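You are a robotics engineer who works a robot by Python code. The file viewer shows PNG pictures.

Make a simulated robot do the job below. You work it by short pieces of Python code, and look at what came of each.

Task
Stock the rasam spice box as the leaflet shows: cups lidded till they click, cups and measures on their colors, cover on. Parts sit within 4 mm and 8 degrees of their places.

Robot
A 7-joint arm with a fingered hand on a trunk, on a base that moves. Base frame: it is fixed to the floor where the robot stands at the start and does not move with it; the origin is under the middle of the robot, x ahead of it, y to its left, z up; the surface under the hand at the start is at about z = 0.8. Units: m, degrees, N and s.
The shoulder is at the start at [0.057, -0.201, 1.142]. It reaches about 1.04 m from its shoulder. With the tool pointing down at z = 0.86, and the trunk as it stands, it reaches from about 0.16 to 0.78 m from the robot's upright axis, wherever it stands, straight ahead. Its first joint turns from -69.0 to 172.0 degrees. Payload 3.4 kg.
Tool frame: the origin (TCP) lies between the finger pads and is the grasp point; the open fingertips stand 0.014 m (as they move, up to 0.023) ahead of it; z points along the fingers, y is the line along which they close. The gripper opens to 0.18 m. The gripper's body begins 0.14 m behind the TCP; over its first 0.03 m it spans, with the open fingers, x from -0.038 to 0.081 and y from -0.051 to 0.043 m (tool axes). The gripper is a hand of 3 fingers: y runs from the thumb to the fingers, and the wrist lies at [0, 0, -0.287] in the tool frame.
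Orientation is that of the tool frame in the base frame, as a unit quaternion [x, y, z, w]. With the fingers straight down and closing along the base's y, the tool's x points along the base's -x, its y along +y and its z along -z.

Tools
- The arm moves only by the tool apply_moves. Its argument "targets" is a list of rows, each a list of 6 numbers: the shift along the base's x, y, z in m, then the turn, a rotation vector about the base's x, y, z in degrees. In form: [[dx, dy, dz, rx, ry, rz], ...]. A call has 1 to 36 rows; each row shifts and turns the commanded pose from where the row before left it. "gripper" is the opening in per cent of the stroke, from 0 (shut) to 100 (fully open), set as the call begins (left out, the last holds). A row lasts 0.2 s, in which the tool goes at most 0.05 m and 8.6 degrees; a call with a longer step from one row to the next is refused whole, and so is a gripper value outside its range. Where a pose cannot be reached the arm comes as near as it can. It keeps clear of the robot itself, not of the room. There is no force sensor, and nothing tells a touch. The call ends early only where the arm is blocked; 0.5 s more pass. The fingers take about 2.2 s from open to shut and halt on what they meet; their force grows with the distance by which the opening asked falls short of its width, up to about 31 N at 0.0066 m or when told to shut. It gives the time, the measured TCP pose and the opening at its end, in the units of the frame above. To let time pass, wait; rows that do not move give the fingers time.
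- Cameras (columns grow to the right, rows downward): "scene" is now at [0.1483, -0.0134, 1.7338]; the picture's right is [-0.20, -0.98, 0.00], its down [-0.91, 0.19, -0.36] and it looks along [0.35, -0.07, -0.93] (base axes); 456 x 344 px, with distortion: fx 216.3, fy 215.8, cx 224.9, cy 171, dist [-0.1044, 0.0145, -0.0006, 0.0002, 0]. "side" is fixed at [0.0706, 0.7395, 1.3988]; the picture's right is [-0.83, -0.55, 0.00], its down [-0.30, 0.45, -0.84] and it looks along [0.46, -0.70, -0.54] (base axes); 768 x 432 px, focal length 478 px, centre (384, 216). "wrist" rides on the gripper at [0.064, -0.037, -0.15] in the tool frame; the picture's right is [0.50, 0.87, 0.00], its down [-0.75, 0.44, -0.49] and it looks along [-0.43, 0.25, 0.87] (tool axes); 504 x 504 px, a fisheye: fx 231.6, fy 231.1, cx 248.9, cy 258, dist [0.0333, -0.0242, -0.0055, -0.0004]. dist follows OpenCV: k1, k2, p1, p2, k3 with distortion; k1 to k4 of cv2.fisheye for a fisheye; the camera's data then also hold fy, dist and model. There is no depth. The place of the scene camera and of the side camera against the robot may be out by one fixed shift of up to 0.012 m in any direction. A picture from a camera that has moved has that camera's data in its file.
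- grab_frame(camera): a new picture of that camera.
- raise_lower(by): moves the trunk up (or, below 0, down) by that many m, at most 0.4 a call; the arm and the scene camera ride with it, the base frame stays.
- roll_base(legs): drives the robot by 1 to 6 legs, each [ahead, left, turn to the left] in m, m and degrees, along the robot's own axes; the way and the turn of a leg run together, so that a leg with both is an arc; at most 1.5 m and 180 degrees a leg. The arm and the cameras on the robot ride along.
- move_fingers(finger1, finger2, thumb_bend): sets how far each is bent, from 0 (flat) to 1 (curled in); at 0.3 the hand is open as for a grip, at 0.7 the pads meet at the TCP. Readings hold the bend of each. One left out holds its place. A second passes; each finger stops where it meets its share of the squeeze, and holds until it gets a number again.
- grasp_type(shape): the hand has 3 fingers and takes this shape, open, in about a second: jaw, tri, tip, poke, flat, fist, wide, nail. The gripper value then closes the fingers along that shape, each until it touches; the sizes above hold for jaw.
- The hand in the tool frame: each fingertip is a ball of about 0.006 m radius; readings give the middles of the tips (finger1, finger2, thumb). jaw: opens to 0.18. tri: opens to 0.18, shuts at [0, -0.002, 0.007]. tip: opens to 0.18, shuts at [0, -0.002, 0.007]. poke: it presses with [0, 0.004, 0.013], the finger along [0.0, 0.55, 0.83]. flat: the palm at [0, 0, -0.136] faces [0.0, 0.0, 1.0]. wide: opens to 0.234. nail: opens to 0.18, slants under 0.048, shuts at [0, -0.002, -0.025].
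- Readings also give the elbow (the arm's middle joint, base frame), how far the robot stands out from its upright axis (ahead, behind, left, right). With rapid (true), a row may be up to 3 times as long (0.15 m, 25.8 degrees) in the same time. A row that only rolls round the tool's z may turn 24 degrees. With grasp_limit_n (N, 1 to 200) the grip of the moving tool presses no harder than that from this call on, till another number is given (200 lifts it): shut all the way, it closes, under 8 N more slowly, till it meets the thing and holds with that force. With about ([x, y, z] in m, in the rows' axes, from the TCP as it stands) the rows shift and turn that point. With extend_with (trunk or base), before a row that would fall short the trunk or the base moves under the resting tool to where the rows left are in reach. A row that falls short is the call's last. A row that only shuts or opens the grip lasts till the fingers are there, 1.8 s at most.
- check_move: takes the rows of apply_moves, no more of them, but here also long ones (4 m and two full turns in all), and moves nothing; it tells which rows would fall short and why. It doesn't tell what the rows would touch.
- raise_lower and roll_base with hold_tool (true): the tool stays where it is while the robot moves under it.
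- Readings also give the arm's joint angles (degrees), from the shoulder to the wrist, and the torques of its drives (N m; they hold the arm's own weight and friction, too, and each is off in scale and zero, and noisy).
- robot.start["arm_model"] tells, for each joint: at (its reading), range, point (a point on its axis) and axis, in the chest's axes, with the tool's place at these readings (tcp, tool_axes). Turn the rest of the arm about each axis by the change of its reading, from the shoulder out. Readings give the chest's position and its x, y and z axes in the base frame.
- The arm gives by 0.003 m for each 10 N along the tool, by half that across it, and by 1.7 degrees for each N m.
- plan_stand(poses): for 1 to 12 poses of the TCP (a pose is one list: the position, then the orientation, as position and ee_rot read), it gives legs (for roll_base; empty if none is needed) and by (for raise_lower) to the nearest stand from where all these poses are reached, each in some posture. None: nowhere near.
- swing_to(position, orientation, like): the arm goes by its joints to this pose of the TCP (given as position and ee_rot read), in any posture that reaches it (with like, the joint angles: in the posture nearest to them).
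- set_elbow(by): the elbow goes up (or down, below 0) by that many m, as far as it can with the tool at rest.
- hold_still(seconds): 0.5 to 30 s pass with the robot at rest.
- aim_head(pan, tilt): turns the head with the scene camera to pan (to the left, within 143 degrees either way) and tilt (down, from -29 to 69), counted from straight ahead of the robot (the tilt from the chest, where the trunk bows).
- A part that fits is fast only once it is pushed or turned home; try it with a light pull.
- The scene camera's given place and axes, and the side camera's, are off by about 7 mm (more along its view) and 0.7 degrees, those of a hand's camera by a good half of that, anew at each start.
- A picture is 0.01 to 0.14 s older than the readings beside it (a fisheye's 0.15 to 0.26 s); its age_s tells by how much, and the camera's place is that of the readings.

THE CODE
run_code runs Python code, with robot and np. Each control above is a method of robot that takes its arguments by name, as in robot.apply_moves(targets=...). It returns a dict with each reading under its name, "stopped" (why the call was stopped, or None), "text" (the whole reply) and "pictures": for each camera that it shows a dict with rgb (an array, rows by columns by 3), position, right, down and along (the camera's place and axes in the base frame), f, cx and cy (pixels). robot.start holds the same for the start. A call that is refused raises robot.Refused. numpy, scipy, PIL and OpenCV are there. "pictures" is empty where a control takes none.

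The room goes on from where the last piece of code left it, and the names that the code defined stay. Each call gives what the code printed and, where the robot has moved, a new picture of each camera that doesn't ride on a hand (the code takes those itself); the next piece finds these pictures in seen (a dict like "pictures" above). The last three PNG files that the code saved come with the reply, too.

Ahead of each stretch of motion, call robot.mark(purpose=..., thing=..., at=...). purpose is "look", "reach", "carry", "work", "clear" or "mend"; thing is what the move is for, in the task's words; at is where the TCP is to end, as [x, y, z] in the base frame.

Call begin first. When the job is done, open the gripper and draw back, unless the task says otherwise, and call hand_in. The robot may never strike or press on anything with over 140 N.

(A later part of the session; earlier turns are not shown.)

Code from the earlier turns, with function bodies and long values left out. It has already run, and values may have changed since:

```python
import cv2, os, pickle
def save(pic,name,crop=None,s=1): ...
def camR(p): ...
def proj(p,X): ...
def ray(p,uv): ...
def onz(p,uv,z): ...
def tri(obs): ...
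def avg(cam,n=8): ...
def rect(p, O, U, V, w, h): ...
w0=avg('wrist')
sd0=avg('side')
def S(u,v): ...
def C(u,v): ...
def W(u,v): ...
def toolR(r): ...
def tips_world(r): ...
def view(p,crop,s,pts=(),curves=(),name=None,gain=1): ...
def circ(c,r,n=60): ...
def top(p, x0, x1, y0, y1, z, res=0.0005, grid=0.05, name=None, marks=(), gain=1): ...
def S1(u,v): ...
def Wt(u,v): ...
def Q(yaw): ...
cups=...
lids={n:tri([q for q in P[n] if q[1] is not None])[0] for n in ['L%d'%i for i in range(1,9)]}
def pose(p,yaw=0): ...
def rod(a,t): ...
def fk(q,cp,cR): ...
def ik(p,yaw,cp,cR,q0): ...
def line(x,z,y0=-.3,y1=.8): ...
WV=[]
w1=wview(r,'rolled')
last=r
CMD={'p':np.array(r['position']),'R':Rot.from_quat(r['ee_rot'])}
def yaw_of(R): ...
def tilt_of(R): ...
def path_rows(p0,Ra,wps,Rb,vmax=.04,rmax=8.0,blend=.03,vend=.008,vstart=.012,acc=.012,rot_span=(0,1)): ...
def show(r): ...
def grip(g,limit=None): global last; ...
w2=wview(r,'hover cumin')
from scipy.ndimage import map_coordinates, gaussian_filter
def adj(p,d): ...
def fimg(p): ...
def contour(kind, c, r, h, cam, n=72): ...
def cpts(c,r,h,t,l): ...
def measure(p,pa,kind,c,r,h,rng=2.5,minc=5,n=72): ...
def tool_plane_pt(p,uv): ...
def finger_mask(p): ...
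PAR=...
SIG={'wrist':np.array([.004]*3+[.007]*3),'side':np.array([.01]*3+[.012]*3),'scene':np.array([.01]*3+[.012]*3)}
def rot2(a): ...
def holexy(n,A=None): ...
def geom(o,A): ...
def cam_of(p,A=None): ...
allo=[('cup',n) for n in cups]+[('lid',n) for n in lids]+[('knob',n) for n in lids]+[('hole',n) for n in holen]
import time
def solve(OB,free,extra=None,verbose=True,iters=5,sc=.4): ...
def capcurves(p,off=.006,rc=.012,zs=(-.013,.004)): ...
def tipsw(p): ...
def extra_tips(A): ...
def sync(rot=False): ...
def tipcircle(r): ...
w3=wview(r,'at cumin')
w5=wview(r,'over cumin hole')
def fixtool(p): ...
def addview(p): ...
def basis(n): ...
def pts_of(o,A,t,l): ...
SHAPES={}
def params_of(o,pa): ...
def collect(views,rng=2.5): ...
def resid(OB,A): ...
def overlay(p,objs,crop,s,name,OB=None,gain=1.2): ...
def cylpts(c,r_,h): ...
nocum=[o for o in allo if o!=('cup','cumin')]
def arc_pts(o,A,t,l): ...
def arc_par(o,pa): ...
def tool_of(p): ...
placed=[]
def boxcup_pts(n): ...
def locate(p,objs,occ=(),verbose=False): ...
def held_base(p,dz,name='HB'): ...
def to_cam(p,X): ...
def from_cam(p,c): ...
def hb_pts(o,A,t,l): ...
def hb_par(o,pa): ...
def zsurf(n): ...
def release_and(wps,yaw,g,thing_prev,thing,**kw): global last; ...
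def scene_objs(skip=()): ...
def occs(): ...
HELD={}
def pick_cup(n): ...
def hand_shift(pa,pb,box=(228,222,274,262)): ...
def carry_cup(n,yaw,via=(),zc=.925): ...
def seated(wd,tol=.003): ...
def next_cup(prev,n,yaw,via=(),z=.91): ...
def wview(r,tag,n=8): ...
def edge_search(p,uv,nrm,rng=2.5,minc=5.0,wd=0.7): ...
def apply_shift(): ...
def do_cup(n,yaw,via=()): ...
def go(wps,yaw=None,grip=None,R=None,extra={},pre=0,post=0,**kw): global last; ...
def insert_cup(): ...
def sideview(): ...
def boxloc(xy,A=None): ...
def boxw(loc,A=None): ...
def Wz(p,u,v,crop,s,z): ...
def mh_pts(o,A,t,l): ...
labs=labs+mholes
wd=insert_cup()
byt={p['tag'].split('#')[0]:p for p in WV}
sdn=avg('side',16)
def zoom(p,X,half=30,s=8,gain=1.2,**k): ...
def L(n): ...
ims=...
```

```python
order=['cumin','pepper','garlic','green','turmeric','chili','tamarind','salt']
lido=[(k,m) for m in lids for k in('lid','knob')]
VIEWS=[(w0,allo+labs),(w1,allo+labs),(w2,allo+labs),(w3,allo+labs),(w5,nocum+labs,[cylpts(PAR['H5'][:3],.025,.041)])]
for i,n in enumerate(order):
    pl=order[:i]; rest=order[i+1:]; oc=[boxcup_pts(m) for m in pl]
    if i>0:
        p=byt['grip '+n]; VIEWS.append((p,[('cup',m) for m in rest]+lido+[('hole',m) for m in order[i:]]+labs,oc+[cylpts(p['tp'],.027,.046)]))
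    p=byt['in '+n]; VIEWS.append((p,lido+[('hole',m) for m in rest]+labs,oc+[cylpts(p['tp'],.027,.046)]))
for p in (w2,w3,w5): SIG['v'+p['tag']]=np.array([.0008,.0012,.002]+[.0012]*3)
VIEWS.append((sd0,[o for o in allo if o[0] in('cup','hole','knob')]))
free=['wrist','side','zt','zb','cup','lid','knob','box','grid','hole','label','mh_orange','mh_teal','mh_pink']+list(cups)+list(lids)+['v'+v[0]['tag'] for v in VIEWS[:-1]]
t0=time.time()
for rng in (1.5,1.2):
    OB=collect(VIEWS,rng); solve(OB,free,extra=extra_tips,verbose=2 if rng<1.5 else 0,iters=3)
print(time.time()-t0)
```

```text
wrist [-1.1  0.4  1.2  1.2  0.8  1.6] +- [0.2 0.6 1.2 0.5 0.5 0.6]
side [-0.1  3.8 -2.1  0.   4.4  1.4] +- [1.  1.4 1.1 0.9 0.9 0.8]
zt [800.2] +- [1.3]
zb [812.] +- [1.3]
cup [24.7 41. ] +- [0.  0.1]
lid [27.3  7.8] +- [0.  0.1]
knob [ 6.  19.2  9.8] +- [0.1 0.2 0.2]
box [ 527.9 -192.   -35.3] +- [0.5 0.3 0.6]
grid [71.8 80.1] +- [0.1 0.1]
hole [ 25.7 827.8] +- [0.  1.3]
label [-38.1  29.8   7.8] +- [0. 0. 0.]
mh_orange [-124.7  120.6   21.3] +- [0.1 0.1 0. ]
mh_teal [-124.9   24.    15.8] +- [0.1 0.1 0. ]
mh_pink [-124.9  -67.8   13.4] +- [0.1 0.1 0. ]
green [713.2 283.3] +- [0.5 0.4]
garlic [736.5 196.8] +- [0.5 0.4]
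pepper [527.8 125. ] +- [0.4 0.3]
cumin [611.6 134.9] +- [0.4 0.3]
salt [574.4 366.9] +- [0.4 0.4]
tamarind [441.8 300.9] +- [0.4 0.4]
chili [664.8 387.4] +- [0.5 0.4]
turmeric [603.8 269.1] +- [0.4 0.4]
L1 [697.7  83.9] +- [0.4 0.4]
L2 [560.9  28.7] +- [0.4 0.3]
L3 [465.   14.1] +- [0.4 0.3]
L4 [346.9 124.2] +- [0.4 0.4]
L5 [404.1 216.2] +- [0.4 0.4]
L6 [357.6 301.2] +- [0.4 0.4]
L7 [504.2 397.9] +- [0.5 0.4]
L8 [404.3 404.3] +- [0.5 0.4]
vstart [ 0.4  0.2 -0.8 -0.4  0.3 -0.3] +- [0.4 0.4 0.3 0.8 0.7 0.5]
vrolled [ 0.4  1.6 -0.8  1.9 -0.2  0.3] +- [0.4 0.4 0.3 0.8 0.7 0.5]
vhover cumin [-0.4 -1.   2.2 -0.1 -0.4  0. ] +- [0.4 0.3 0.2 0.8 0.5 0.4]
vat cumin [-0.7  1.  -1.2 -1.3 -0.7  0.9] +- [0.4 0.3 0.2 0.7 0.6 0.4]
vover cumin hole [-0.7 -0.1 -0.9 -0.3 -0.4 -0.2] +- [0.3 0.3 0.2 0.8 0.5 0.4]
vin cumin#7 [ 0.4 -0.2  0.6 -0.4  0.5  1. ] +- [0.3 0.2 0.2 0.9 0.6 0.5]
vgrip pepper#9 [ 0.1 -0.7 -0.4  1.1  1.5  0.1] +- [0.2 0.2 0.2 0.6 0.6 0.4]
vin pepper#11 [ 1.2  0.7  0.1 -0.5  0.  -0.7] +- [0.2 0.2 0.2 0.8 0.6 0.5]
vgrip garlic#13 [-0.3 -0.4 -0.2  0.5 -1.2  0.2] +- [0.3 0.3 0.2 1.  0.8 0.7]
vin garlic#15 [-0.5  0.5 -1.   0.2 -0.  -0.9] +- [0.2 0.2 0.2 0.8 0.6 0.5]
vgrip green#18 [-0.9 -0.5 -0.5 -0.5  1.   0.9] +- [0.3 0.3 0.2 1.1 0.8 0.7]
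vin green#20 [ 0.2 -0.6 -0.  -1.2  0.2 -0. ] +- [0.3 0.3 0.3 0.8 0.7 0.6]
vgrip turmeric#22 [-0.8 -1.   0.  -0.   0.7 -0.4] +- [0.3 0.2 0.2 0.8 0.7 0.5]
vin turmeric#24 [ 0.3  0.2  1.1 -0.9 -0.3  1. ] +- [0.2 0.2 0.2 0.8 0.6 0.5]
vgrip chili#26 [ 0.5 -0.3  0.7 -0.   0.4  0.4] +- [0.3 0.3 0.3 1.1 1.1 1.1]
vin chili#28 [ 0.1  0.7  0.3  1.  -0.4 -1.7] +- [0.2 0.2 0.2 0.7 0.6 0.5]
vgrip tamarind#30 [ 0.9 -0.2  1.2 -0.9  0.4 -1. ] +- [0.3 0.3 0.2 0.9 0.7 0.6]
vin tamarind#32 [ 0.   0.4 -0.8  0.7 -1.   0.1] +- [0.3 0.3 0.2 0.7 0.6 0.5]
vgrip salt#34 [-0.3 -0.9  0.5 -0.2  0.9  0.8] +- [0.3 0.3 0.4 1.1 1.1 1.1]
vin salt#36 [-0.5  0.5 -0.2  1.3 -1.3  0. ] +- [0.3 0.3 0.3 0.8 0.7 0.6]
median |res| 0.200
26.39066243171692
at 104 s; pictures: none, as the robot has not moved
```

```python
for p in WV:
    t=p['tag'].split('#')[0]
    if t.startswith('low') and t.split()[1] in order:
        i=order.index(t.split()[1]); SIG['v'+p['tag']]=np.array([.0008,.0012,.002]+[.0012]*3)
        locate(p,lido+[('hole',m) for m in order[i+1:]]+labs,[boxcup_pts(m) for m in order[:i]]+[cylpts(p['tp'],.027,.046)])
ZC=.8605
def ringfit(p,c0,z=ZC,radii=(.0231,.0250),rng=.0025,mask=None,ret=False):
    pa=cam_of(p); m=finger_mask(p) if mask is None else mask
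    th=np.linspace(0,2*np.pi,90,endpoint=False); rs=np.arange(.017,.032,.0001)
    X=np.r_[c0,z]+np.stack([rs[None]*np.cos(th)[:,None],rs[None]*np.sin(th)[:,None],0*rs[None]*th[:,None]],-1)
    uv=proj(pa,X).astype(np.float32); im=cv2.remap(np.sqrt(fimg(p)/255+.01),uv[...,0],uv[...,1],cv2.INTER_CUBIC)
    g=np.linalg.norm(gaussian_filter(im,(0.7,3,0),order=(0,1,0),mode='wrap'),axis=2); g[:,:12]=0; g[:,-12:]=0
    g/=g.max(1,keepdims=True)+1e-3
    iu=np.clip(np.round(uv[:,70]).astype(int),0,503); ok=m[iu[:,1],iu[:,0]]==0
    if ok.sum()<40: return None
    best=(-1,)
    for dx in np.arange(-rng,rng+1e-9,.0001):
        dy=np.arange(-rng,rng+1e-9,.0001)[:,None]; sh=dx*np.cos(th[ok])[None]+dy*np.sin(th[ok])[None]; s=0
        for r_ in radii: s=s+g[ok][np.arange(ok.sum())[None],np.clip(np.round((r_+sh-.017)/.0001).astype(int),0,len(rs)-1)].mean(1)
        k=s.argmax()
        if s[k]>best[0]: best=(s[k],dx,dy[k,0])
    return np.array(best[1:]),best[0],ok.mean()
tiles=[]
for n in order[:-1]:
    i=order.index(n); out=[]
    for m in order[i+1:]:
        for a in('low','in'):
            p=byt[a+' '+m]; pa=cam_of(p); c=holexy(n)
            if np.linalg.norm(c-pa['position'][:2])>.19: continue
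            mk=finger_mask(p).copy(); cv2.fillConvexPoly(mk,cv2.convexHull(np.round(proj(pa,cylpts(p['tp']+[0,0,.002],.028,.03))).astype(np.int32)),1)
            f=ringfit(p,c,mask=mk)
            if f: out.append((a+' '+m,f))
    print(n,[(t,np.round(f[0]*1000,1).tolist(),round(f[1],2),round(f[2],2)) for t,f in out])
    t,f=max(out,key=lambda o:o[1][2]-.5*np.linalg.norm(holexy(n)-byt[o[0]]['position'][:2])); c=holexy(n)
    tiles.append(top(cam_of(byt[t]),c[0]-.035,c[0]+.035,c[1]-.035,c[1]+.035,ZC,res=.0002,grid=0,marks=[circ(np.r_[c+f[0],0],.025),circ(np.r_[c+f[0],0],.0231)],gain=1.3)[:350,:350])
tiles.append(tiles[0]*0); save(np.vstack([np.hstack(tiles[:4]),np.hstack(tiles[4:])]),'a.png')
```

```text
view [0.4 0.5 0.  0.1 1.  0.6] n 875 med 0.20
view [ 0.4  0.1  0.2 -0.8  1.9  0.5] n 894 med 0.20
view [-0.7  0.5 -0.6  0.6 -0.6  0. ] n 741 med 0.20
view [ 0.1  2.1 -1.3 -0.1  0.6 -1.5] n 631 med 0.20
view [-0.2  2.5 -2.3  0.2 -2.3  0.3] n 760 med 0.19
view [-0.8  0.9 -1.6  0.2  0.7  0.8] n 677 med 0.20
view [-0.4  0.7 -3.4  1.3 -0.3 -0.4] n 489 med 0.20
view [ 0.4 -0.5  0.1  0.1 -0.2 -0.1] n 305 med 0.20
cumin [('low pepper', [0.3, 0.3], np.float32(1.3), np.float64(0.78)), ('in pepper', [0.3, 0.4], np.float32(1.27), np.float64(0.98)), ('low turmeric', [0.1, -0.3], np.float32(1.14), np.float64(1.0)), ('in turmeric', [0.1, -0.3], np.float32(1.16), np.float64(1.0)), ('low chili', [-0.6, 0.5], np.float32(1.1), np.float64(0.49)), ('in chili', [-0.4, 0.4], np.float32(1.2), np.float64(0.49))]
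pepper [('low garlic', [-1.6, 0.8], np.float32(1.23), np.float64(0.87)), ('in garlic', [-0.1, 1.6], np.float32(1.19), np.float64(1.0)), ('low chili', [-0.3, 1.0], np.float32(1.21), np.float64(1.0)), ('in chili', [-0.3, 1.1], np.float32(1.26), np.float64(1.0)), ('low tamarind', [-0.4, 1.6], np.float32(1.23), np.float64(0.44)), ('in tamarind', [-0.4, 1.6], np.float32(1.2), np.float64(0.51))]
garlic [('low green', [0.1, 0.5], np.float32(1.25), np.float64(0.7)), ('in green', [-0.0, 0.8], np.float32(1.29), np.float64(0.83)), ('low turmeric', [-0.2, 1.3], np.float32(1.2), np.float64(1.0)), ('in turmeric', [-0.3, 1.5], np.float32(1.16), np.float64(1.0)), ('low tamarind', [-0.5, 0.6], np.float32(1.27), np.float64(1.0)), ('in tamarind', [-0.6, 0.7], np.float32(1.28), np.float64(1.0)), ('low salt', [-1.0, 0.6], np.float32(1.21), np.float64(0.46)), ('in salt', [-1.0, 0.6], np.float32(1.19), np.float64(0.51))]
green [('low chili', [-1.3, 0.9], np.float32(1.14), np.float64(1.0)), ('in chili', [-1.3, 1.1], np.float32(1.12), np.float64(1.0)), ('low salt', [-0.0, 1.2], np.float32(1.23), np.float64(1.0)), ('in salt', [0.2, 1.2], np.float32(1.26), np.float64(1.0))]
turmeric [('low chili', [0.1, -0.7], np.float32(1.29), np.float64(1.0)), ('in chili', [0.1, -0.9], np.float32(1.26), np.float64(1.0))]
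chili [('low tamarind', [-0.7, -0.3], np.float32(1.26), np.float64(1.0)), ('in tamarind', [-1.0, -0.5], np.float32(1.26), np.float64(1.0))]
tamarind [('low salt', [0.8, 1.5], np.float32(1.29), np.float64(1.0)), ('in salt', [0.8, 1.6], np.float32(1.28), np.float64(1.0))]
at 104 s; pictures: a.png
```

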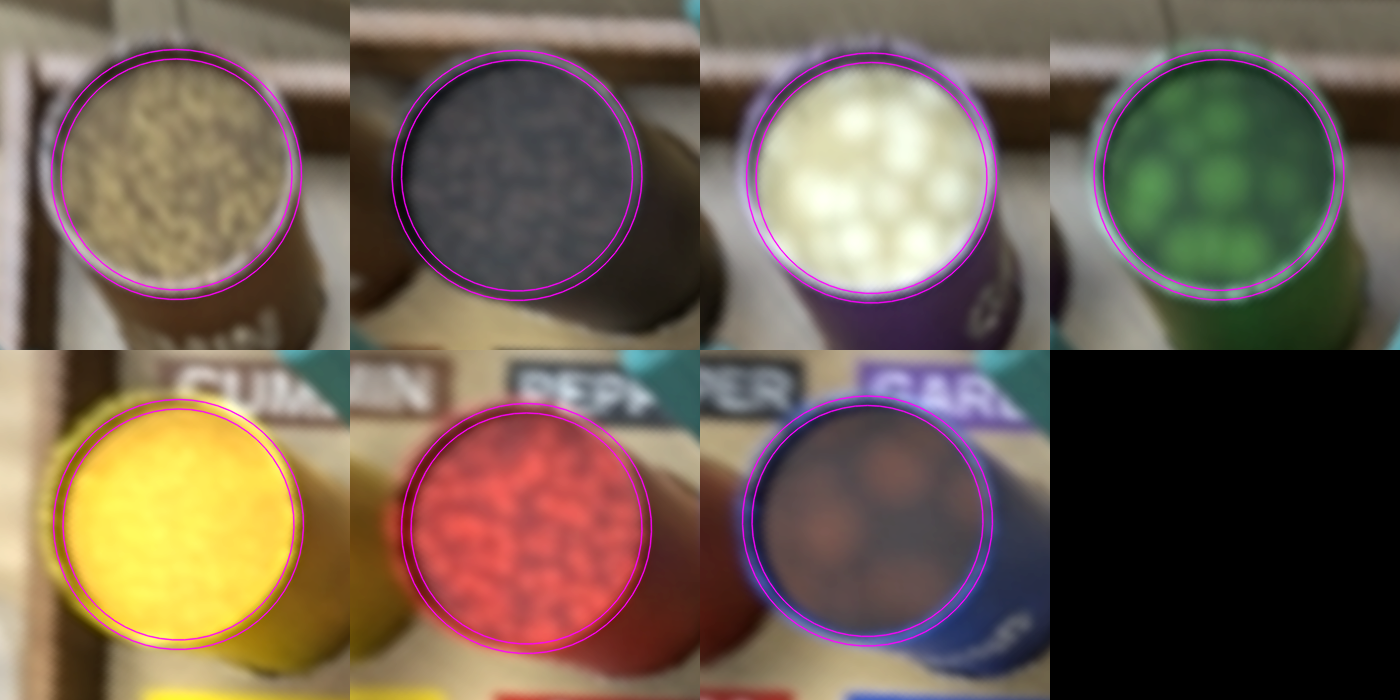

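```python
_collect=collect
def ridge_search(p,uv,nrm,rng):
    im=np.sqrt(fimg(p)/255+.01); s=np.arange(-rng-3,rng+3.01,.1); tg=np.stack([-nrm[:,1],nrm[:,0]],-1); pr=0
    for o in (-1,0,1):
        xy=(uv[:,None]+s[None,:,None]*nrm[:,None]+o*tg[:,None]).astype(np.float32)
        pr=pr+cv2.remap(im,xy[...,0],xy[...,1],cv2.INTER_CUBIC)/3
    pr=gaussian_filter(pr,(0,4,0),mode='nearest'); k=22
    a=pr[:,k:-k]-pr[:,:-2*k]; b=pr[:,k:-k]-pr[:,2*k:]
    g=np.maximum(np.minimum(a,b),0).sum(2)[:,30-k:len(s)-30-k]; ss=s[30:-30]; j=g.argmax(1)
    return uv+ss[j][:,None]*nrm,(j>0)&(j<len(ss)-1)&(g.max(1)>.02)
PAR['rim']=np.array([.0240,.862])
for n in order: PAR['c_'+n]=np.zeros(2); SIG['c_'+n]=np.array([.001,.001])
def rim_pts(o,A,t,l): return cpts(np.r_[holexy(o[1],A)+A['c_'+o[1]],A['rim'][1]],A['rim'][0],0,t,0*t)
SHAPES['rim']=(rim_pts,lambda o,pa:(np.linspace(0,2*np.pi,72,endpoint=False),np.zeros(72)))
def collect_rims(views,rng):
    OB=[]
    for p,ns,oc in views:
        pa=cam_of(p); mk=finger_mask(p).copy()
        for X in oc: cv2.fillConvexPoly(mk,cv2.convexHull(np.round(proj(pa,X)).astype(np.int32)),1)
        for n in ns:
            o=('rim',n); t,l=params_of(o,pa); uv=proj(pa,pts_of(o,PAR,t,l)); tg=proj(pa,pts_of(o,PAR,t+.003,l))-uv; nr=np.stack([tg[:,1],-tg[:,0]],-1); nr/=np.linalg.norm(nr,axis=1,keepdims=True)
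            e,ok=ridge_search(p,uv,nr,rng); iu=np.clip(np.round(uv).astype(int),0,503); ok&=mk[iu[:,1],iu[:,0]]==0
            if ok.sum()>5: OB.append((p,o,t[ok],l[ok],e[ok],nr[ok]))
    return OB
RV=[]
for i,m in enumerate(order):
    for a in('low','in'):
        if i==0: continue
        p=byt[a+' '+m]; RV.append((p,[n for n in order[:i] if np.linalg.norm(holexy(n)-p['position'][:2])<.2],[cylpts(p['tp']+[0,0,.002],.028,.03)]))
RV.append((byt['in salt'],['salt'],[]))
for rng in (2,1.5,1.2):
    O=collect_rims(RV,rng); solve(O,['rim']+['c_'+n for n in order],verbose=rng<1.3)
overlay(byt['in salt'],[('rim',n) for n in order],(140,180,380,380),6,'a.png',O,gain=1.3);
```

```text
rim [ 24.2 863. ] +- [0.  0.1]
c_cumin [0.8 0.7] +- [0.1 0.1]
c_pepper [-1.2  0.9] +- [0.1 0.1]
c_garlic [0.2 1.3] +- [0.1 0.1]
c_green [-0.8  1.3] +- [0.1 0.1]
c_turmeric [ 0.8 -0.2] +- [0.1 0.1]
c_chili [0.4 1. ] +- [0.1 0.1]
c_tamarind [ 0.4 -0.3] +- [0.1 0.1]
c_salt [ 0.6 -1.1] +- [0.1 0.1]
median |res| 0.280
at 104 s; pictures: a.png
```

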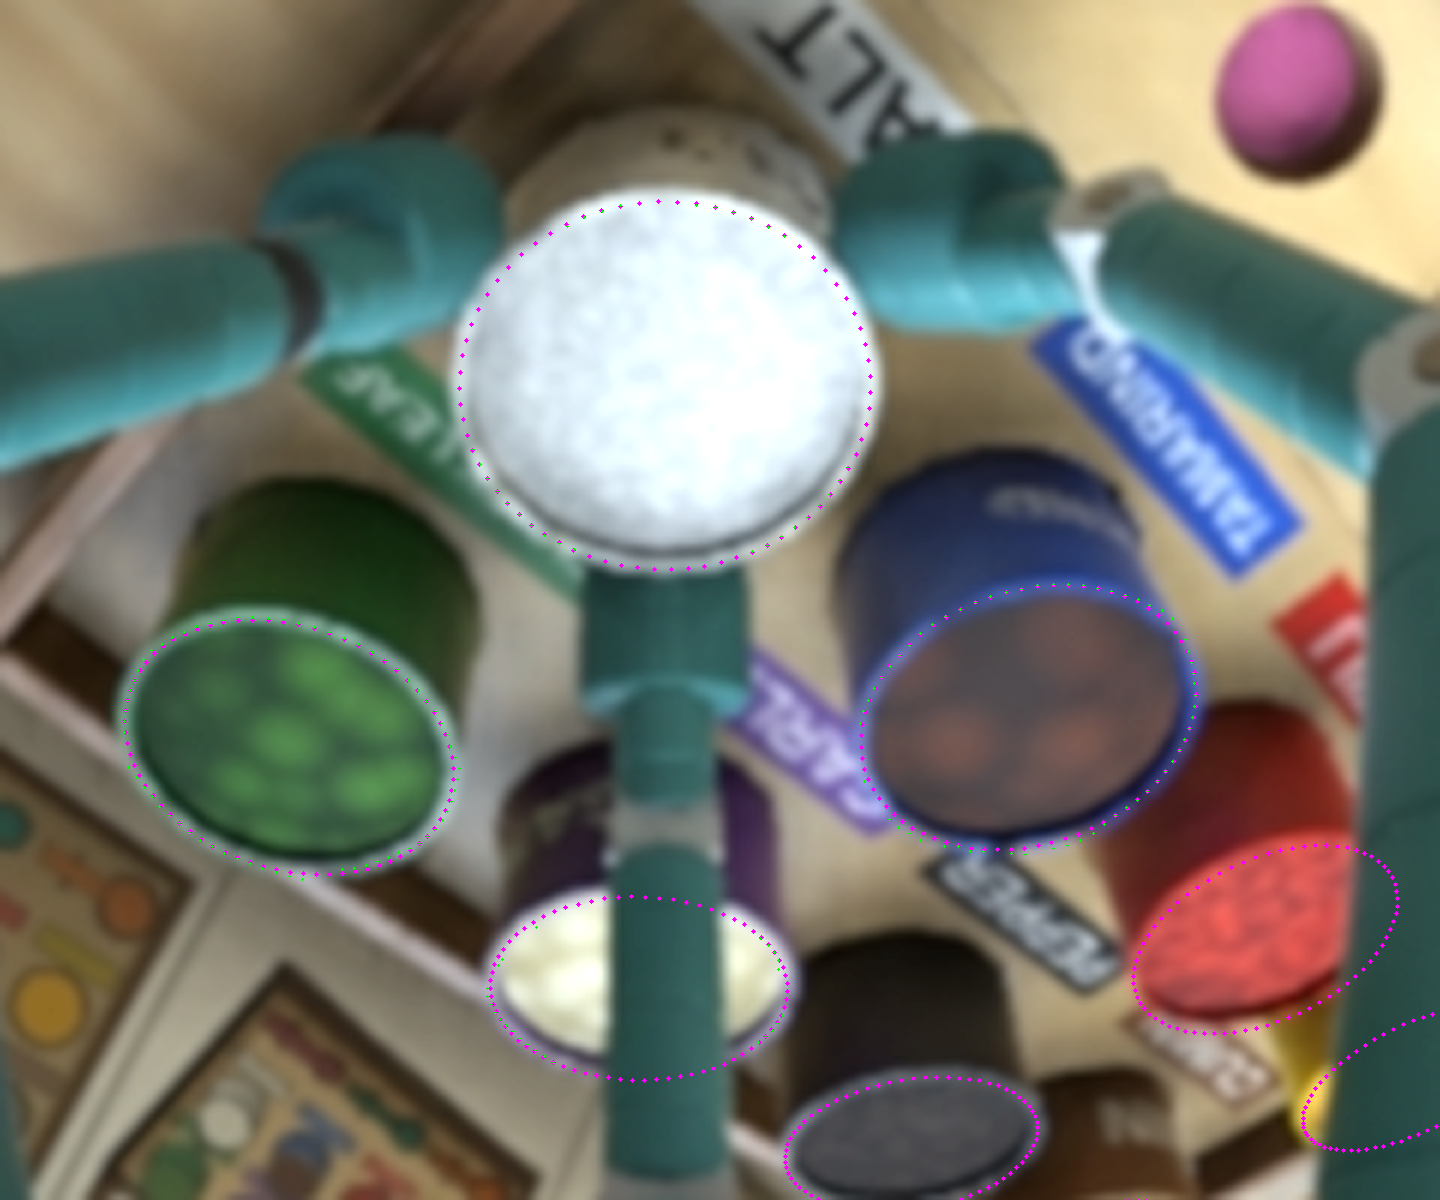

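```python
PAR['c_chili']=np.array([0,.0003]); PAR['c_tamarind']=np.array([.0007,0.])
CMD['p']=CMD['p']+np.array([0,.0006,.0002])
placed.append('salt'); used=[]; lidded=[]
def cupxy(n): return holexy(n)+PAR['c_'+n]
def boxcup_pts(n): return cylpts(np.r_[holexy(n),.866],.0275,.039)
def lid_objs(skip=()): return [(k,m) for m in lids if m not in used and m not in skip for k in('lid','knob')]+labs
LZ=.022
robot.mark(purpose='clear',thing='salt cup',at=[float(CMD['p'][0]),float(CMD['p'][1]),.895])
go(CMD['p']+[0,0,.033],grip=35,pre=1,vstart=.008,vend=.012)
n='L3'; c=PAR[n]; p=CMD['p']
robot.mark(purpose='reach',thing='lid',at=[float(c[0]),float(c[1]),zsurf(n)+LZ])
r=go([[p[0],p[1]+.03,.905],[c[0],c[1],.905],[c[0],c[1],zsurf(n)+LZ]],yaw=-30,grip=15,vend=.003,acc=.009,rot_span=(.1,.75),blend=.03,post=1)
wa=wview(r,'at '+n); OB=locate(wa,lid_objs(),occs()); print('tool - lid',np.round((tool_of(wa)[0]-np.r_[c,zsurf(n)])*1000,1),r['fingertips'])
overlay(wa,lid_objs(),(100,100,400,340),4,'a.png',OB);
zoom(avg('side'),L(n)+[0,0,.02],40,12,1.1,name='b.png');
```

```text
t 106.6 pos [0.4837, -0.2979, 0.8918] err mm [-1.8  1.8 -0.2] yaw 12.9 tilt [ 0.25 -0.2 ] w 0.0632 stopped None
   q [99.3, 87.1, -87.0, 99.0, 90.4, -95.1, -90.2] tau [12.09, 0.06, 9.33, 0.65, -0.7, -0.39, -0.31] base [-0.0005, 0.3108, 1.0]
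t 109.7 pos [0.4618, 0.0176, 0.8383] err mm [-3.2  3.5  4.3] yaw -30.1 tilt [ 0.3 -0.2] w 0.0269 stopped None
   q [93.3, 72.4, -90.3, 134.1, 86.3, -88.4, 2.6] tau [11.51, 2.16, 5.59, -0.16, -0.69, -0.16, -0.25] base [-0.0004, 0.3108, 1.0]
view [-0.  -0.9  0.3 -1.5 -0.6  0.6] n 452 med 0.28
tool - lid [-2.5  2.1 24. ] [[0.017, 0.0101, 0.0074], [-0.0159, 0.0097, 0.007], [-0.0003, -0.0202, 0.0069]]
at 110 s; pictures: scene, side, a.png, b.png
```

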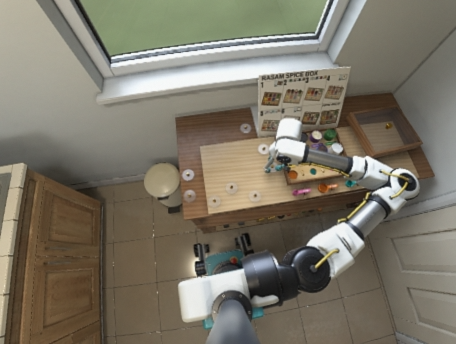

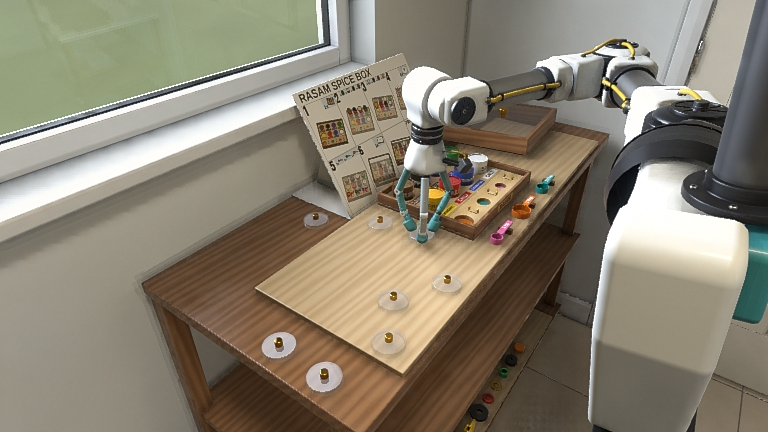

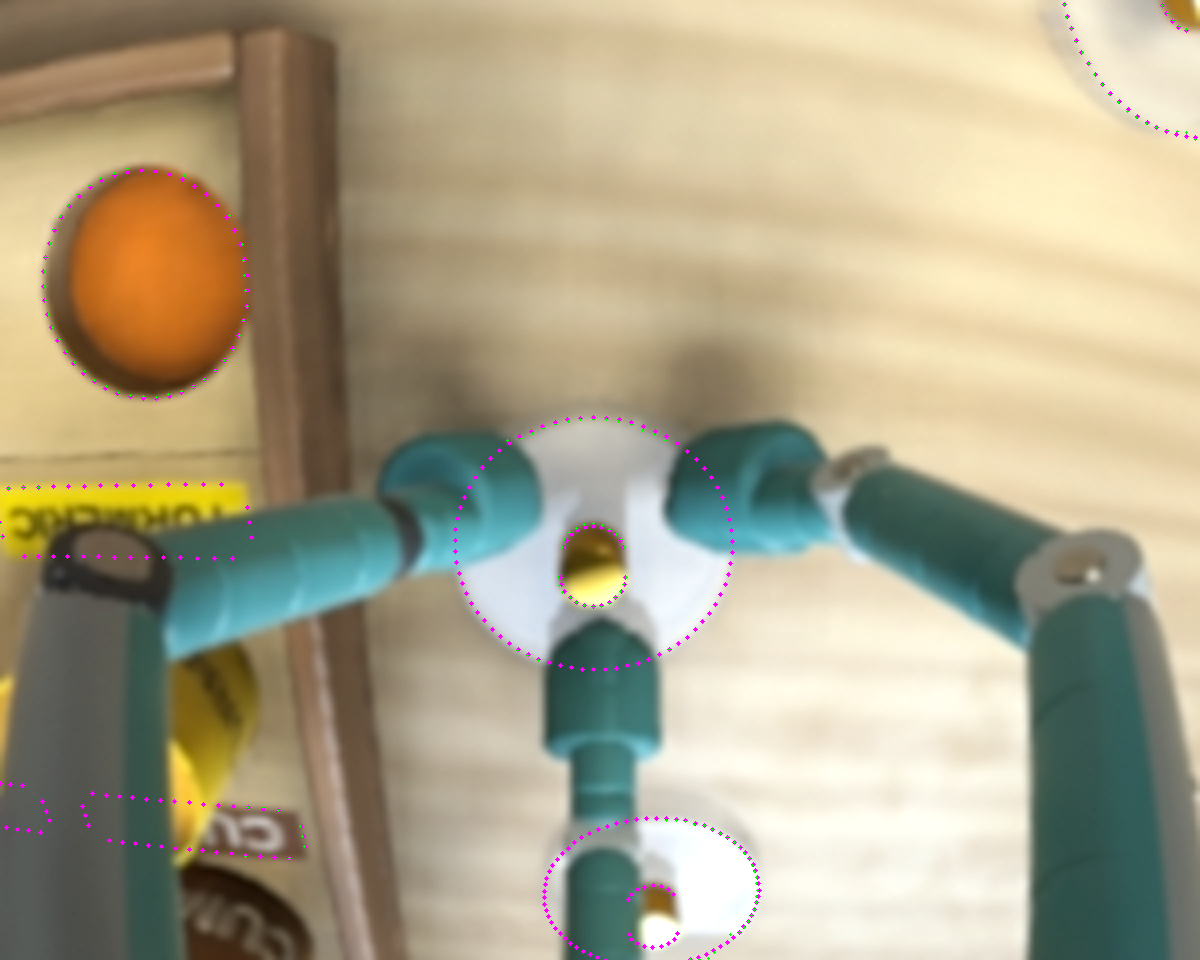

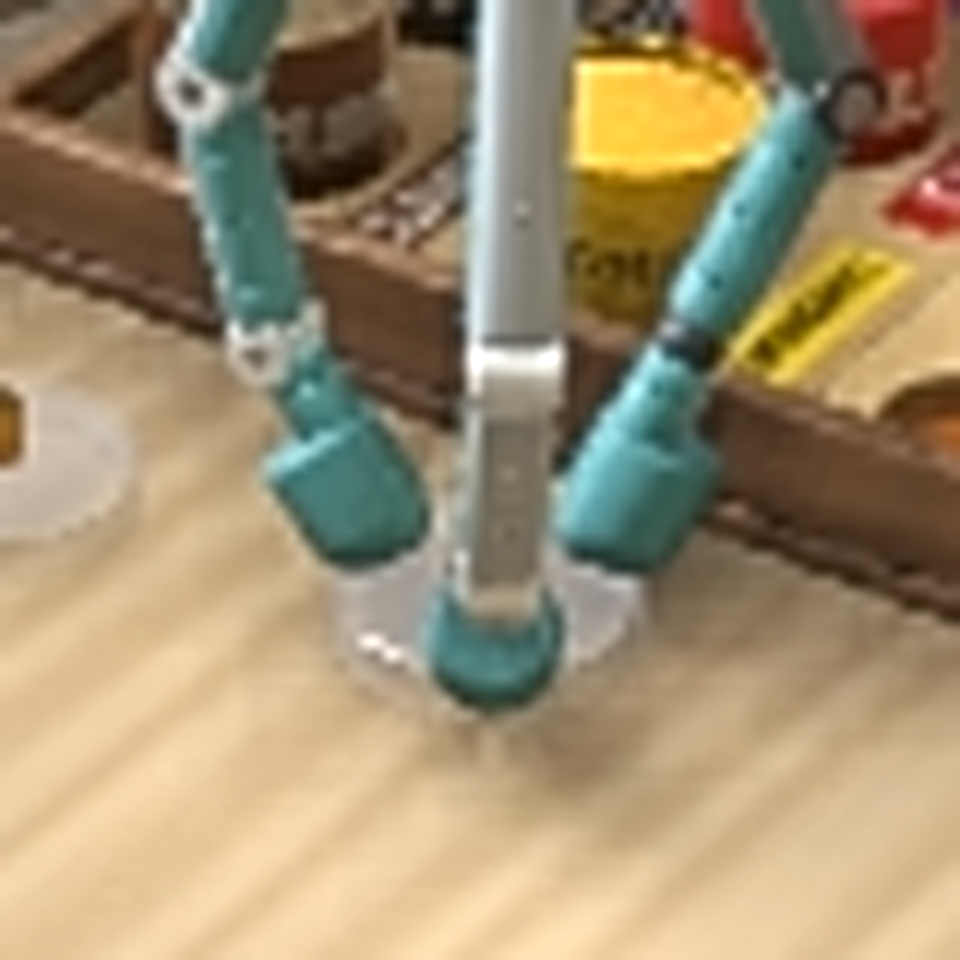

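```python
r=go(CMD['p']+[.002,-.0018,.002],vstart=.004,vend=.004)
r=grip(0,limit=12); wb=wview(r,'grip L3')
OB=locate(wb,lid_objs(['L3']),occs()); tp,R=tool_of(wb); print('tool - lid',np.round((tp-np.r_[PAR['L3'],zsurf('L3')])*1000,1),tipcircle(r))
overlay(wb,[('lid','L3')],(190,180,310,290),10,'a.png',gain=1.1);
zoom(avg('side'),L('L3')+[0,0,.02],30,14,1.1,name='b.png');
```

```text
t 110.2 pos [0.4624, 0.0152, 0.8378] err mm [-4.6  2.9  1.8] yaw -30.1 tilt [ 0.19 -0.17] w 0.0284 stopped None
   q [93.3, 72.5, -90.2, 133.6, 86.5, -88.4, 2.1] tau [13.24, 2.17, 6.69, -0.4, -0.97, -0.64, -0.28] base [-0.0006, 0.3108, 1.0]
t 111.7 pos [0.4627, 0.0147, 0.8379] err mm [-4.3  2.4  1.9] yaw -30.1 tilt [ 0.3 -0.2] w 0.0122 stopped None
   q [93.3, 72.6, -90.2, 133.7, 86.4, -88.4, 2.1] tau [13.1, 2.13, 6.2, 0.22, -0.9, -0.58, -0.22] base [-0.0005, 0.3108, 1.0]
   tips [[0.0086, 0.0052, 0.007], [-0.0124, 0.0067, 0.0069], [0.0, -0.012, 0.0069]]
view [-0.2 -0.4  1.2 -0.2 -0.3 -1. ] n 434 med 0.21
tool - lid [-0.9 -0.7 23.9] (array([-2.33103448e-03, -8.44827586e-05]), np.float64(0.012141386777852741))
at 112 s; pictures: scene, side, a.png, b.png
```

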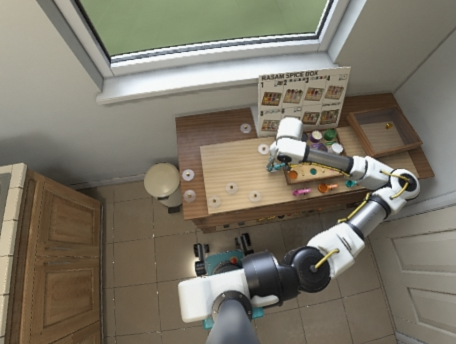

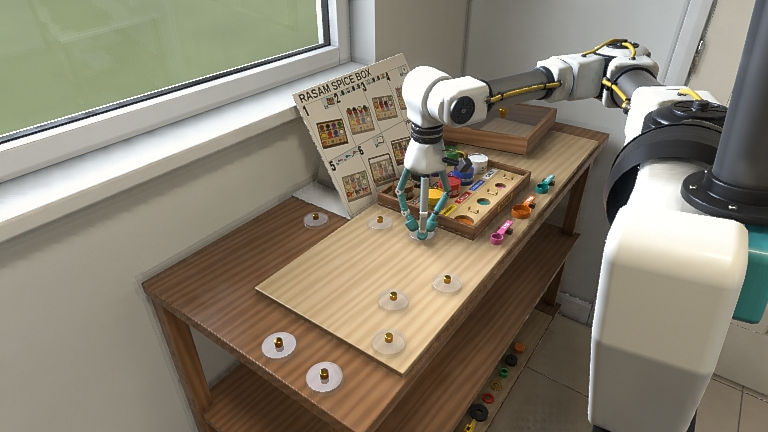

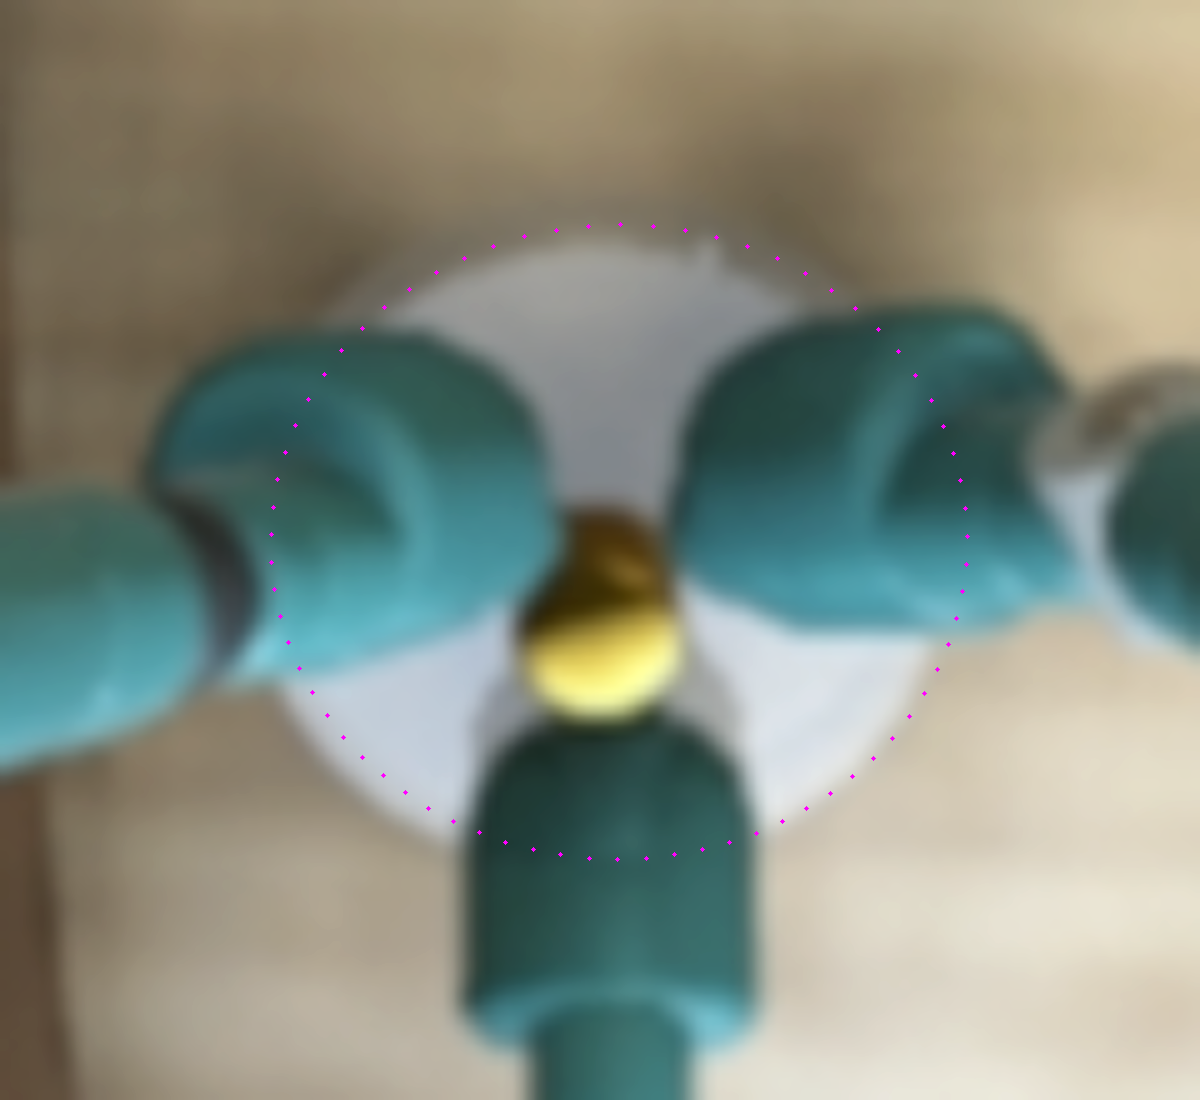

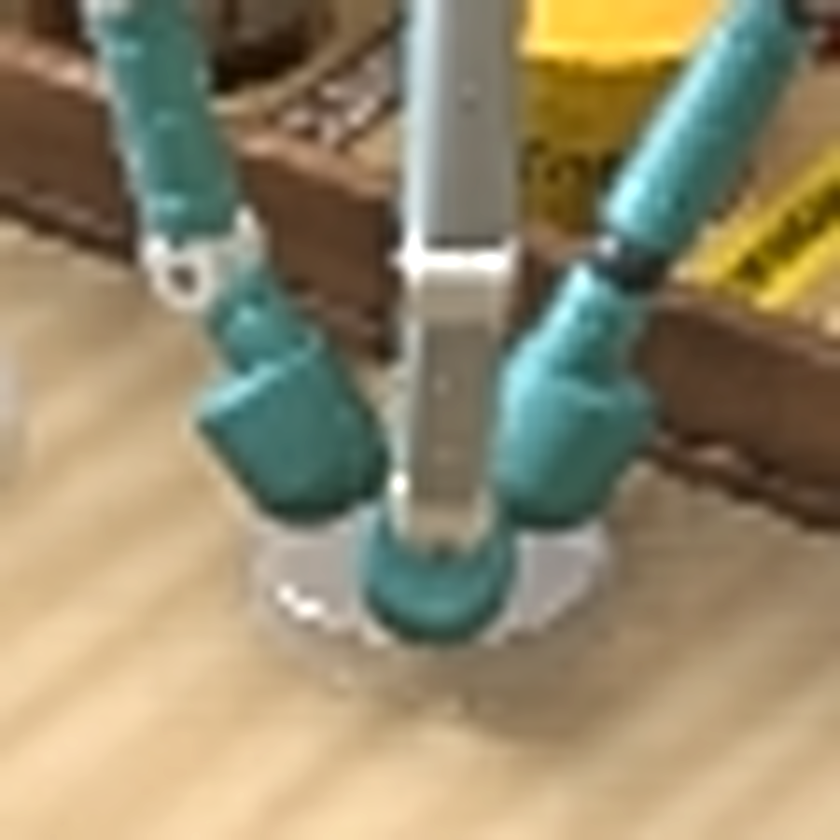

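```python
def hl_pts(o,A,t,l): v=A['HL']; return cpts(np.r_[v,A['HLz'][0]],PAR['lid'][0],0,t,0*t)
def hl_par(o,pa):
    d=pa['position'][:2]-PAR['HL']; a=np.arctan2(d[1],d[0]); t=a+np.radians(np.r_[np.linspace(-28,28,20),np.linspace(114,146,12),-np.linspace(114,146,12)]); return t,0*t
def hk_pts(o,A,t,l): v=A['HK']; return cpts(np.r_[v,A['HLz'][0]+.0114],.006,.0098,t,l)
def hk_par(o,pa):
    d=pa['position'][:2]-PAR['HK']; a=np.arctan2(d[1],d[0]); t1=a+np.radians(np.linspace(85,275,30)); t2=a+np.radians(np.linspace(-35,35,10)); return np.r_[t1,t2],np.r_[0*t1,0*t2+1]
SHAPES['hlid']=(hl_pts,hl_par); SHAPES['hknob']=(hk_pts,hk_par)
def nomask(p):
    q=dict(p); q['mask2']=np.zeros((504,504),np.uint8); return q
def fit_held_lid(p,c0,z,what=('hlid','hknob'),rngs=(2.5,1.5,1.2)):
    PAR['HL']=np.array(c0[:2]); PAR['HK']=np.array(c0[:2]); PAR['HLz']=np.array([z]); q=nomask(p); O=[]
    for k in what:
        nm={'hlid':'HL','hknob':'HK'}[k]
        for rng in rngs:
            OH=collect([(q,[(k,0)])],rng); solve(OH,[nm],verbose=0,iters=3)
        O+=OH; print('  ',k,PAR[nm].round(4),'n',len(OH[0][2]),'med %.2f'%np.median(np.abs(resid(OH,PAR)[0])))
    return q,O
def measure_lid(n,wb):
    tp,R=tool_of(wb); c,_=tipcircle({'fingertips':wb['tips']}); X=tp+R@np.r_[c,0]; z=zsurf(n)+PAR['lid'][1]; print('   by tips',X[:2].round(4))
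    q,O=fit_held_lid(wb,X,z); ctr=np.r_[(PAR['HL']+PAR['HK'])/2,z]
    HELD.clear(); HELD.update(lid=n,w=wb,bc=to_cam(wb,ctr),kc=to_cam(wb,np.r_[PAR['HK'],z]),off=R.T@(ctr-tp))
    return overlay(q,[('hlid',0),('hknob',0)],(196,186,306,281),6,None,O,gain=1.1)
ZR=PAR['rim'][1]
def rim_views(p,n): return [(p,[m for m in order if m!=n and m not in lidded and np.linalg.norm(holexy(m)-p['position'][:2])<.2],[cylpts(p['tp']-[0,0,.012],.03,.012)])]
def locate_box(p,n):
    oc=occs()+[cylpts(p['tp']-[0,0,.012],.03,.012)]
    for rng in (3,1.5,1.2):
        OB=collect([(p,lid_objs([HELD['lid']]),oc)],rng)
        if rng<2: OB+=collect_rims(rim_views(p,n),rng)
        solve(OB,['v'+p['tag']],verbose=0,iters=3)
    res=np.concatenate(resid(OB,PAR)); print('view',np.round(PAR['v'+p['tag']]*1000,1),'n',len(res),'med %.2f'%np.median(np.abs(res)))
    return OB
def carry_lid(n,yaw=-30,via=(),zc=.915,gap=.004):
    HELD['n']=n; off=Q(yaw).as_matrix()@HELD['off']; h=cupxy(n); tgt=np.r_[h,ZR+gap+PAR['lid'][1]]-off; p=CMD['p']
    robot.mark(purpose='carry',thing='lid for the '+n+' cup',at=[float(x) for x in tgt-[0,0,gap+.007]])
    r=go([[p[0],p[1],zc]]+[[v[0],v[1],zc] for v in via]+[[tgt[0],tgt[1],zc],tgt],yaw=yaw,vend=.003,vstart=.008,rot_span=(.2,.8),blend=.025,acc=.009,post=1)
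    wc=wview(r,'lid over '+n); OB=locate_box(wc,n)
    k0=from_cam(wc,HELD['kc']); q,O=fit_held_lid(wc,k0,k0[2],what=('hknob',),rngs=(1.5,1.2)); sh=PAR['HK']-k0[:2]
    b=from_cam(wc,HELD['bc'])+np.r_[sh,0]; d=h-b[:2]; PAR['HL']=b[:2].copy()
    print('true-cmd',np.round((tool_of(wc)[0]-CMD['p'])*1000,1),'knob shift',np.round(sh*1000,2),'gap %.1f'%((b[2]-PAR['lid'][1]-ZR)*1000),'delta',np.round(d*1000,2),tipcircle(r))
    HELD.update(b=b,d=d,wc=wc,bc=to_cam(wc,b))
    overlay(wc,lid_objs([HELD['lid']])+[('rim',m) for m in order],(60,60,440,360),3,'a.png',OB)
    return overlay(q,[('hlid',0),('hknob',0),('rim',n)],(196,186,306,281),6,None,O,gain=1.2)
i1=measure_lid('L3',wb); used.append('L3')
i2=carry_lid('turmeric'); save(np.hstack([i1,i2]),'b.png')
zoom(avg('side'),np.r_[cupxy('turmeric'),.87],30,14,1.2,name='c.png');
```

```text
by tips [0.4661 0.0122]
   hlid [0.4665 0.0123] n 43 med 0.20
   hknob [0.4665 0.0124] n 38 med 0.19
t 113.9 pos [0.4895, -0.0812, 0.8913] err mm [-0.6  0.9  0.4] yaw -30.1 tilt [ 0.05 -0.25] w 0.0108 stopped None
   q [95.5, 78.5, -82.3, 123.9, 92.8, -95.6, -13.6] tau [14.29, 1.07, 8.03, 0.98, -0.9, -0.26, -0.22] base [-0.0005, 0.3108, 1.0]
view [ 0.5  0.5 -1.3 -1.1 -0.5 -1.6] n 488 med 0.20
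   hknob [ 0.4936 -0.083 ] n 14 med 0.20
true-cmd [-0.4  1.6  0.2] knob shift [ 1.51 -1.49] gap 4.2 delta [-1.13 -0.14] (array([-0.00530981,  0.00029718]), np.float64(0.009627821214939858))
at 114 s; pictures: scene, side, a.png, b.png, c.png
```

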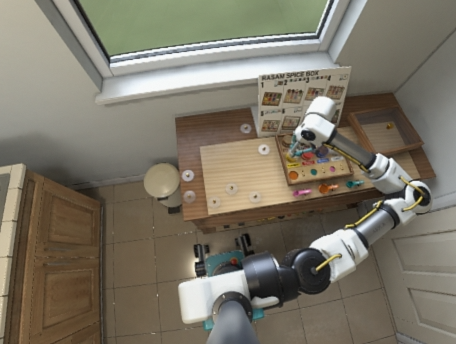

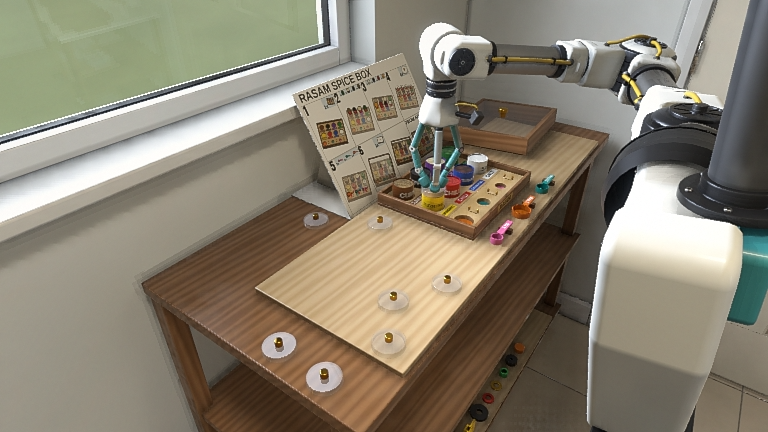

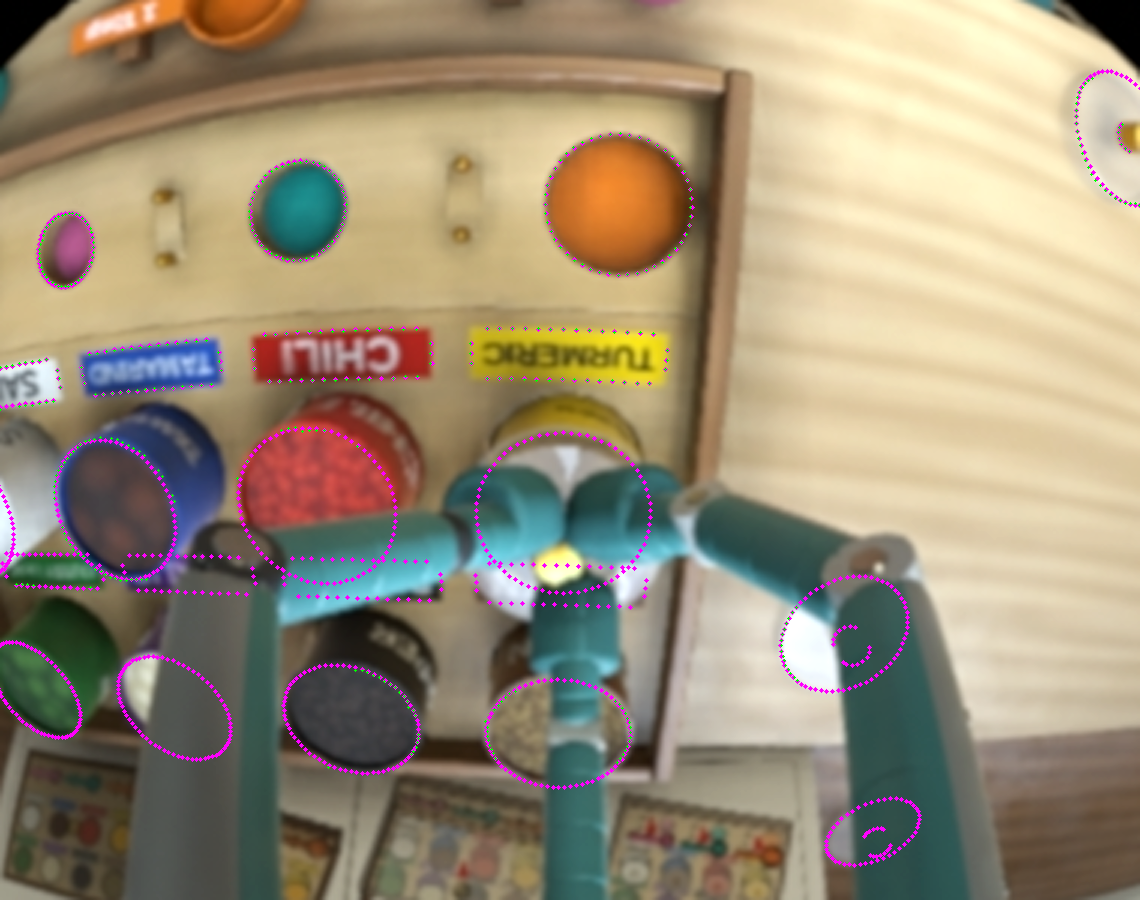

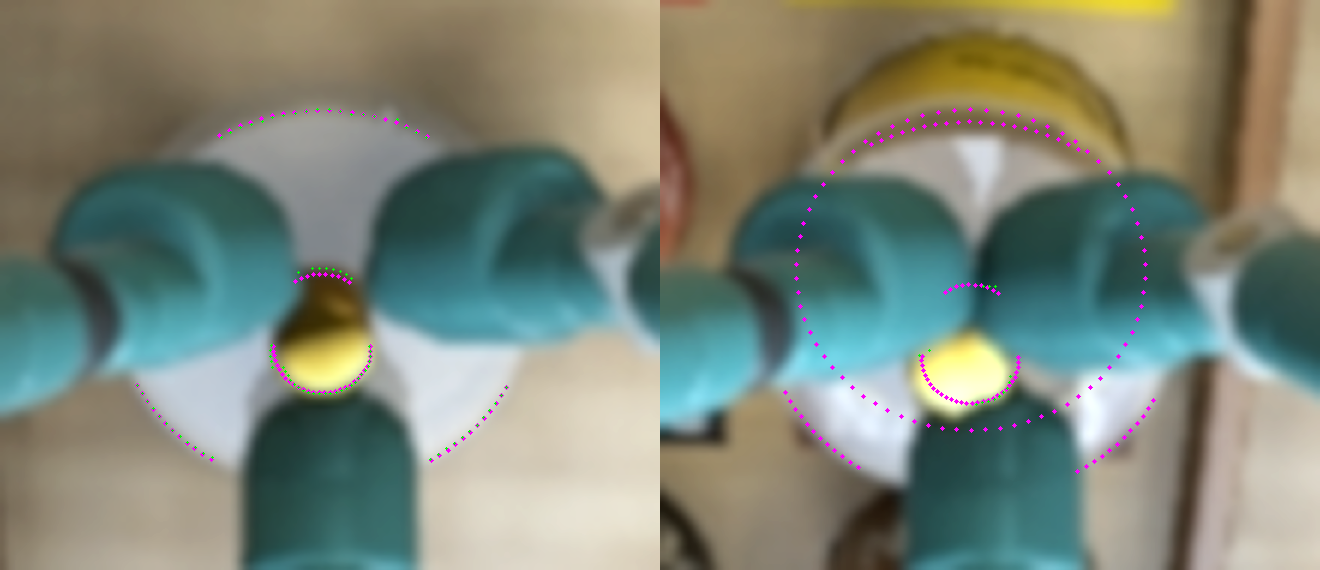

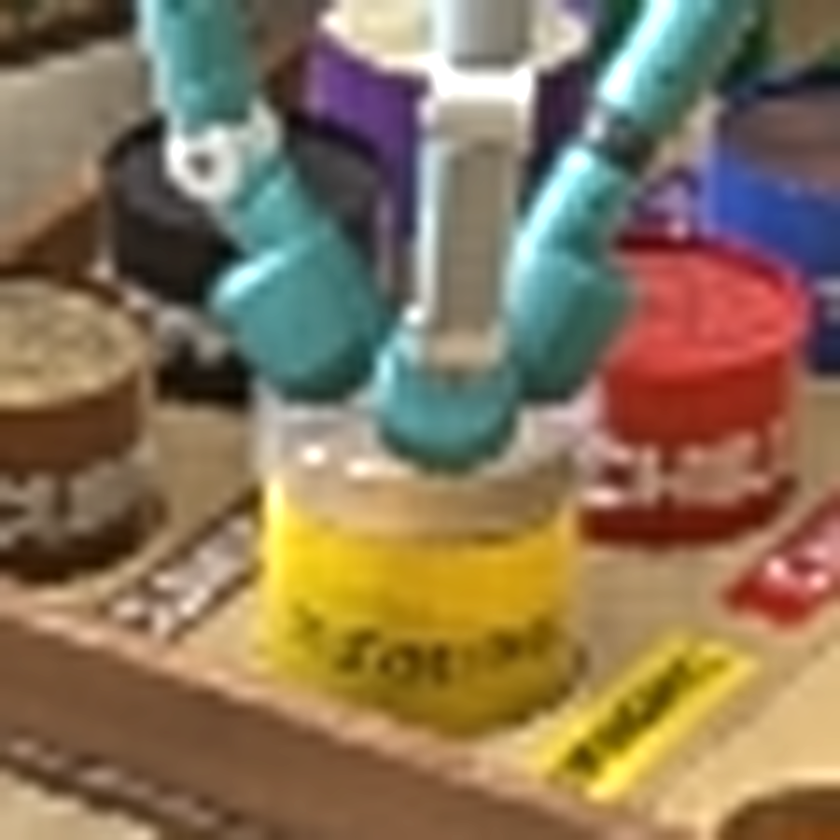

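```python
print(last['fingertips'],last['bend'])
wc=HELD['wc']; wc2=wview(last,'lid over turmeric b',16); locate_box(wc2,'turmeric')
b=HELD['b']+[.0015,-.001,0]
q,O=fit_held_lid(wc2,b,b[2],rngs=(3,2,1.2))
overlay(q,[('hlid',0),('hknob',0),('rim','turmeric')],(196,186,306,286),12,'a.png',O,gain=1.0)
view(cam_of(wc2),(196,186,306,286),12,name='b.png')
print(cupxy('turmeric'))
zoom(avg('side',16),np.r_[cupxy('turmeric'),.87],22,24,1.1,name='c.png',curves=[circ(np.r_[PAR['HL'],b[2]+.001],.0273),circ(np.r_[PAR['HL'],b[2]-.008],.0273)]);
```

```text
[[0.0042, 0.0018, 0.0054], [-0.0125, 0.0067, 0.0075], [-0.0006, -0.0081, 0.0063]] [0.71, 0.67, 0.68]
view [ 0.5  0.5 -1.3 -1.  -0.4 -1.6] n 487 med 0.21
   hlid [ 0.4953 -0.0845] n 29 med 0.14
   hknob [ 0.4946 -0.0839] n 34 med 0.41
[ 0.49246394 -0.08311888]
at 114 s; pictures: a.png, b.png, c.png
```

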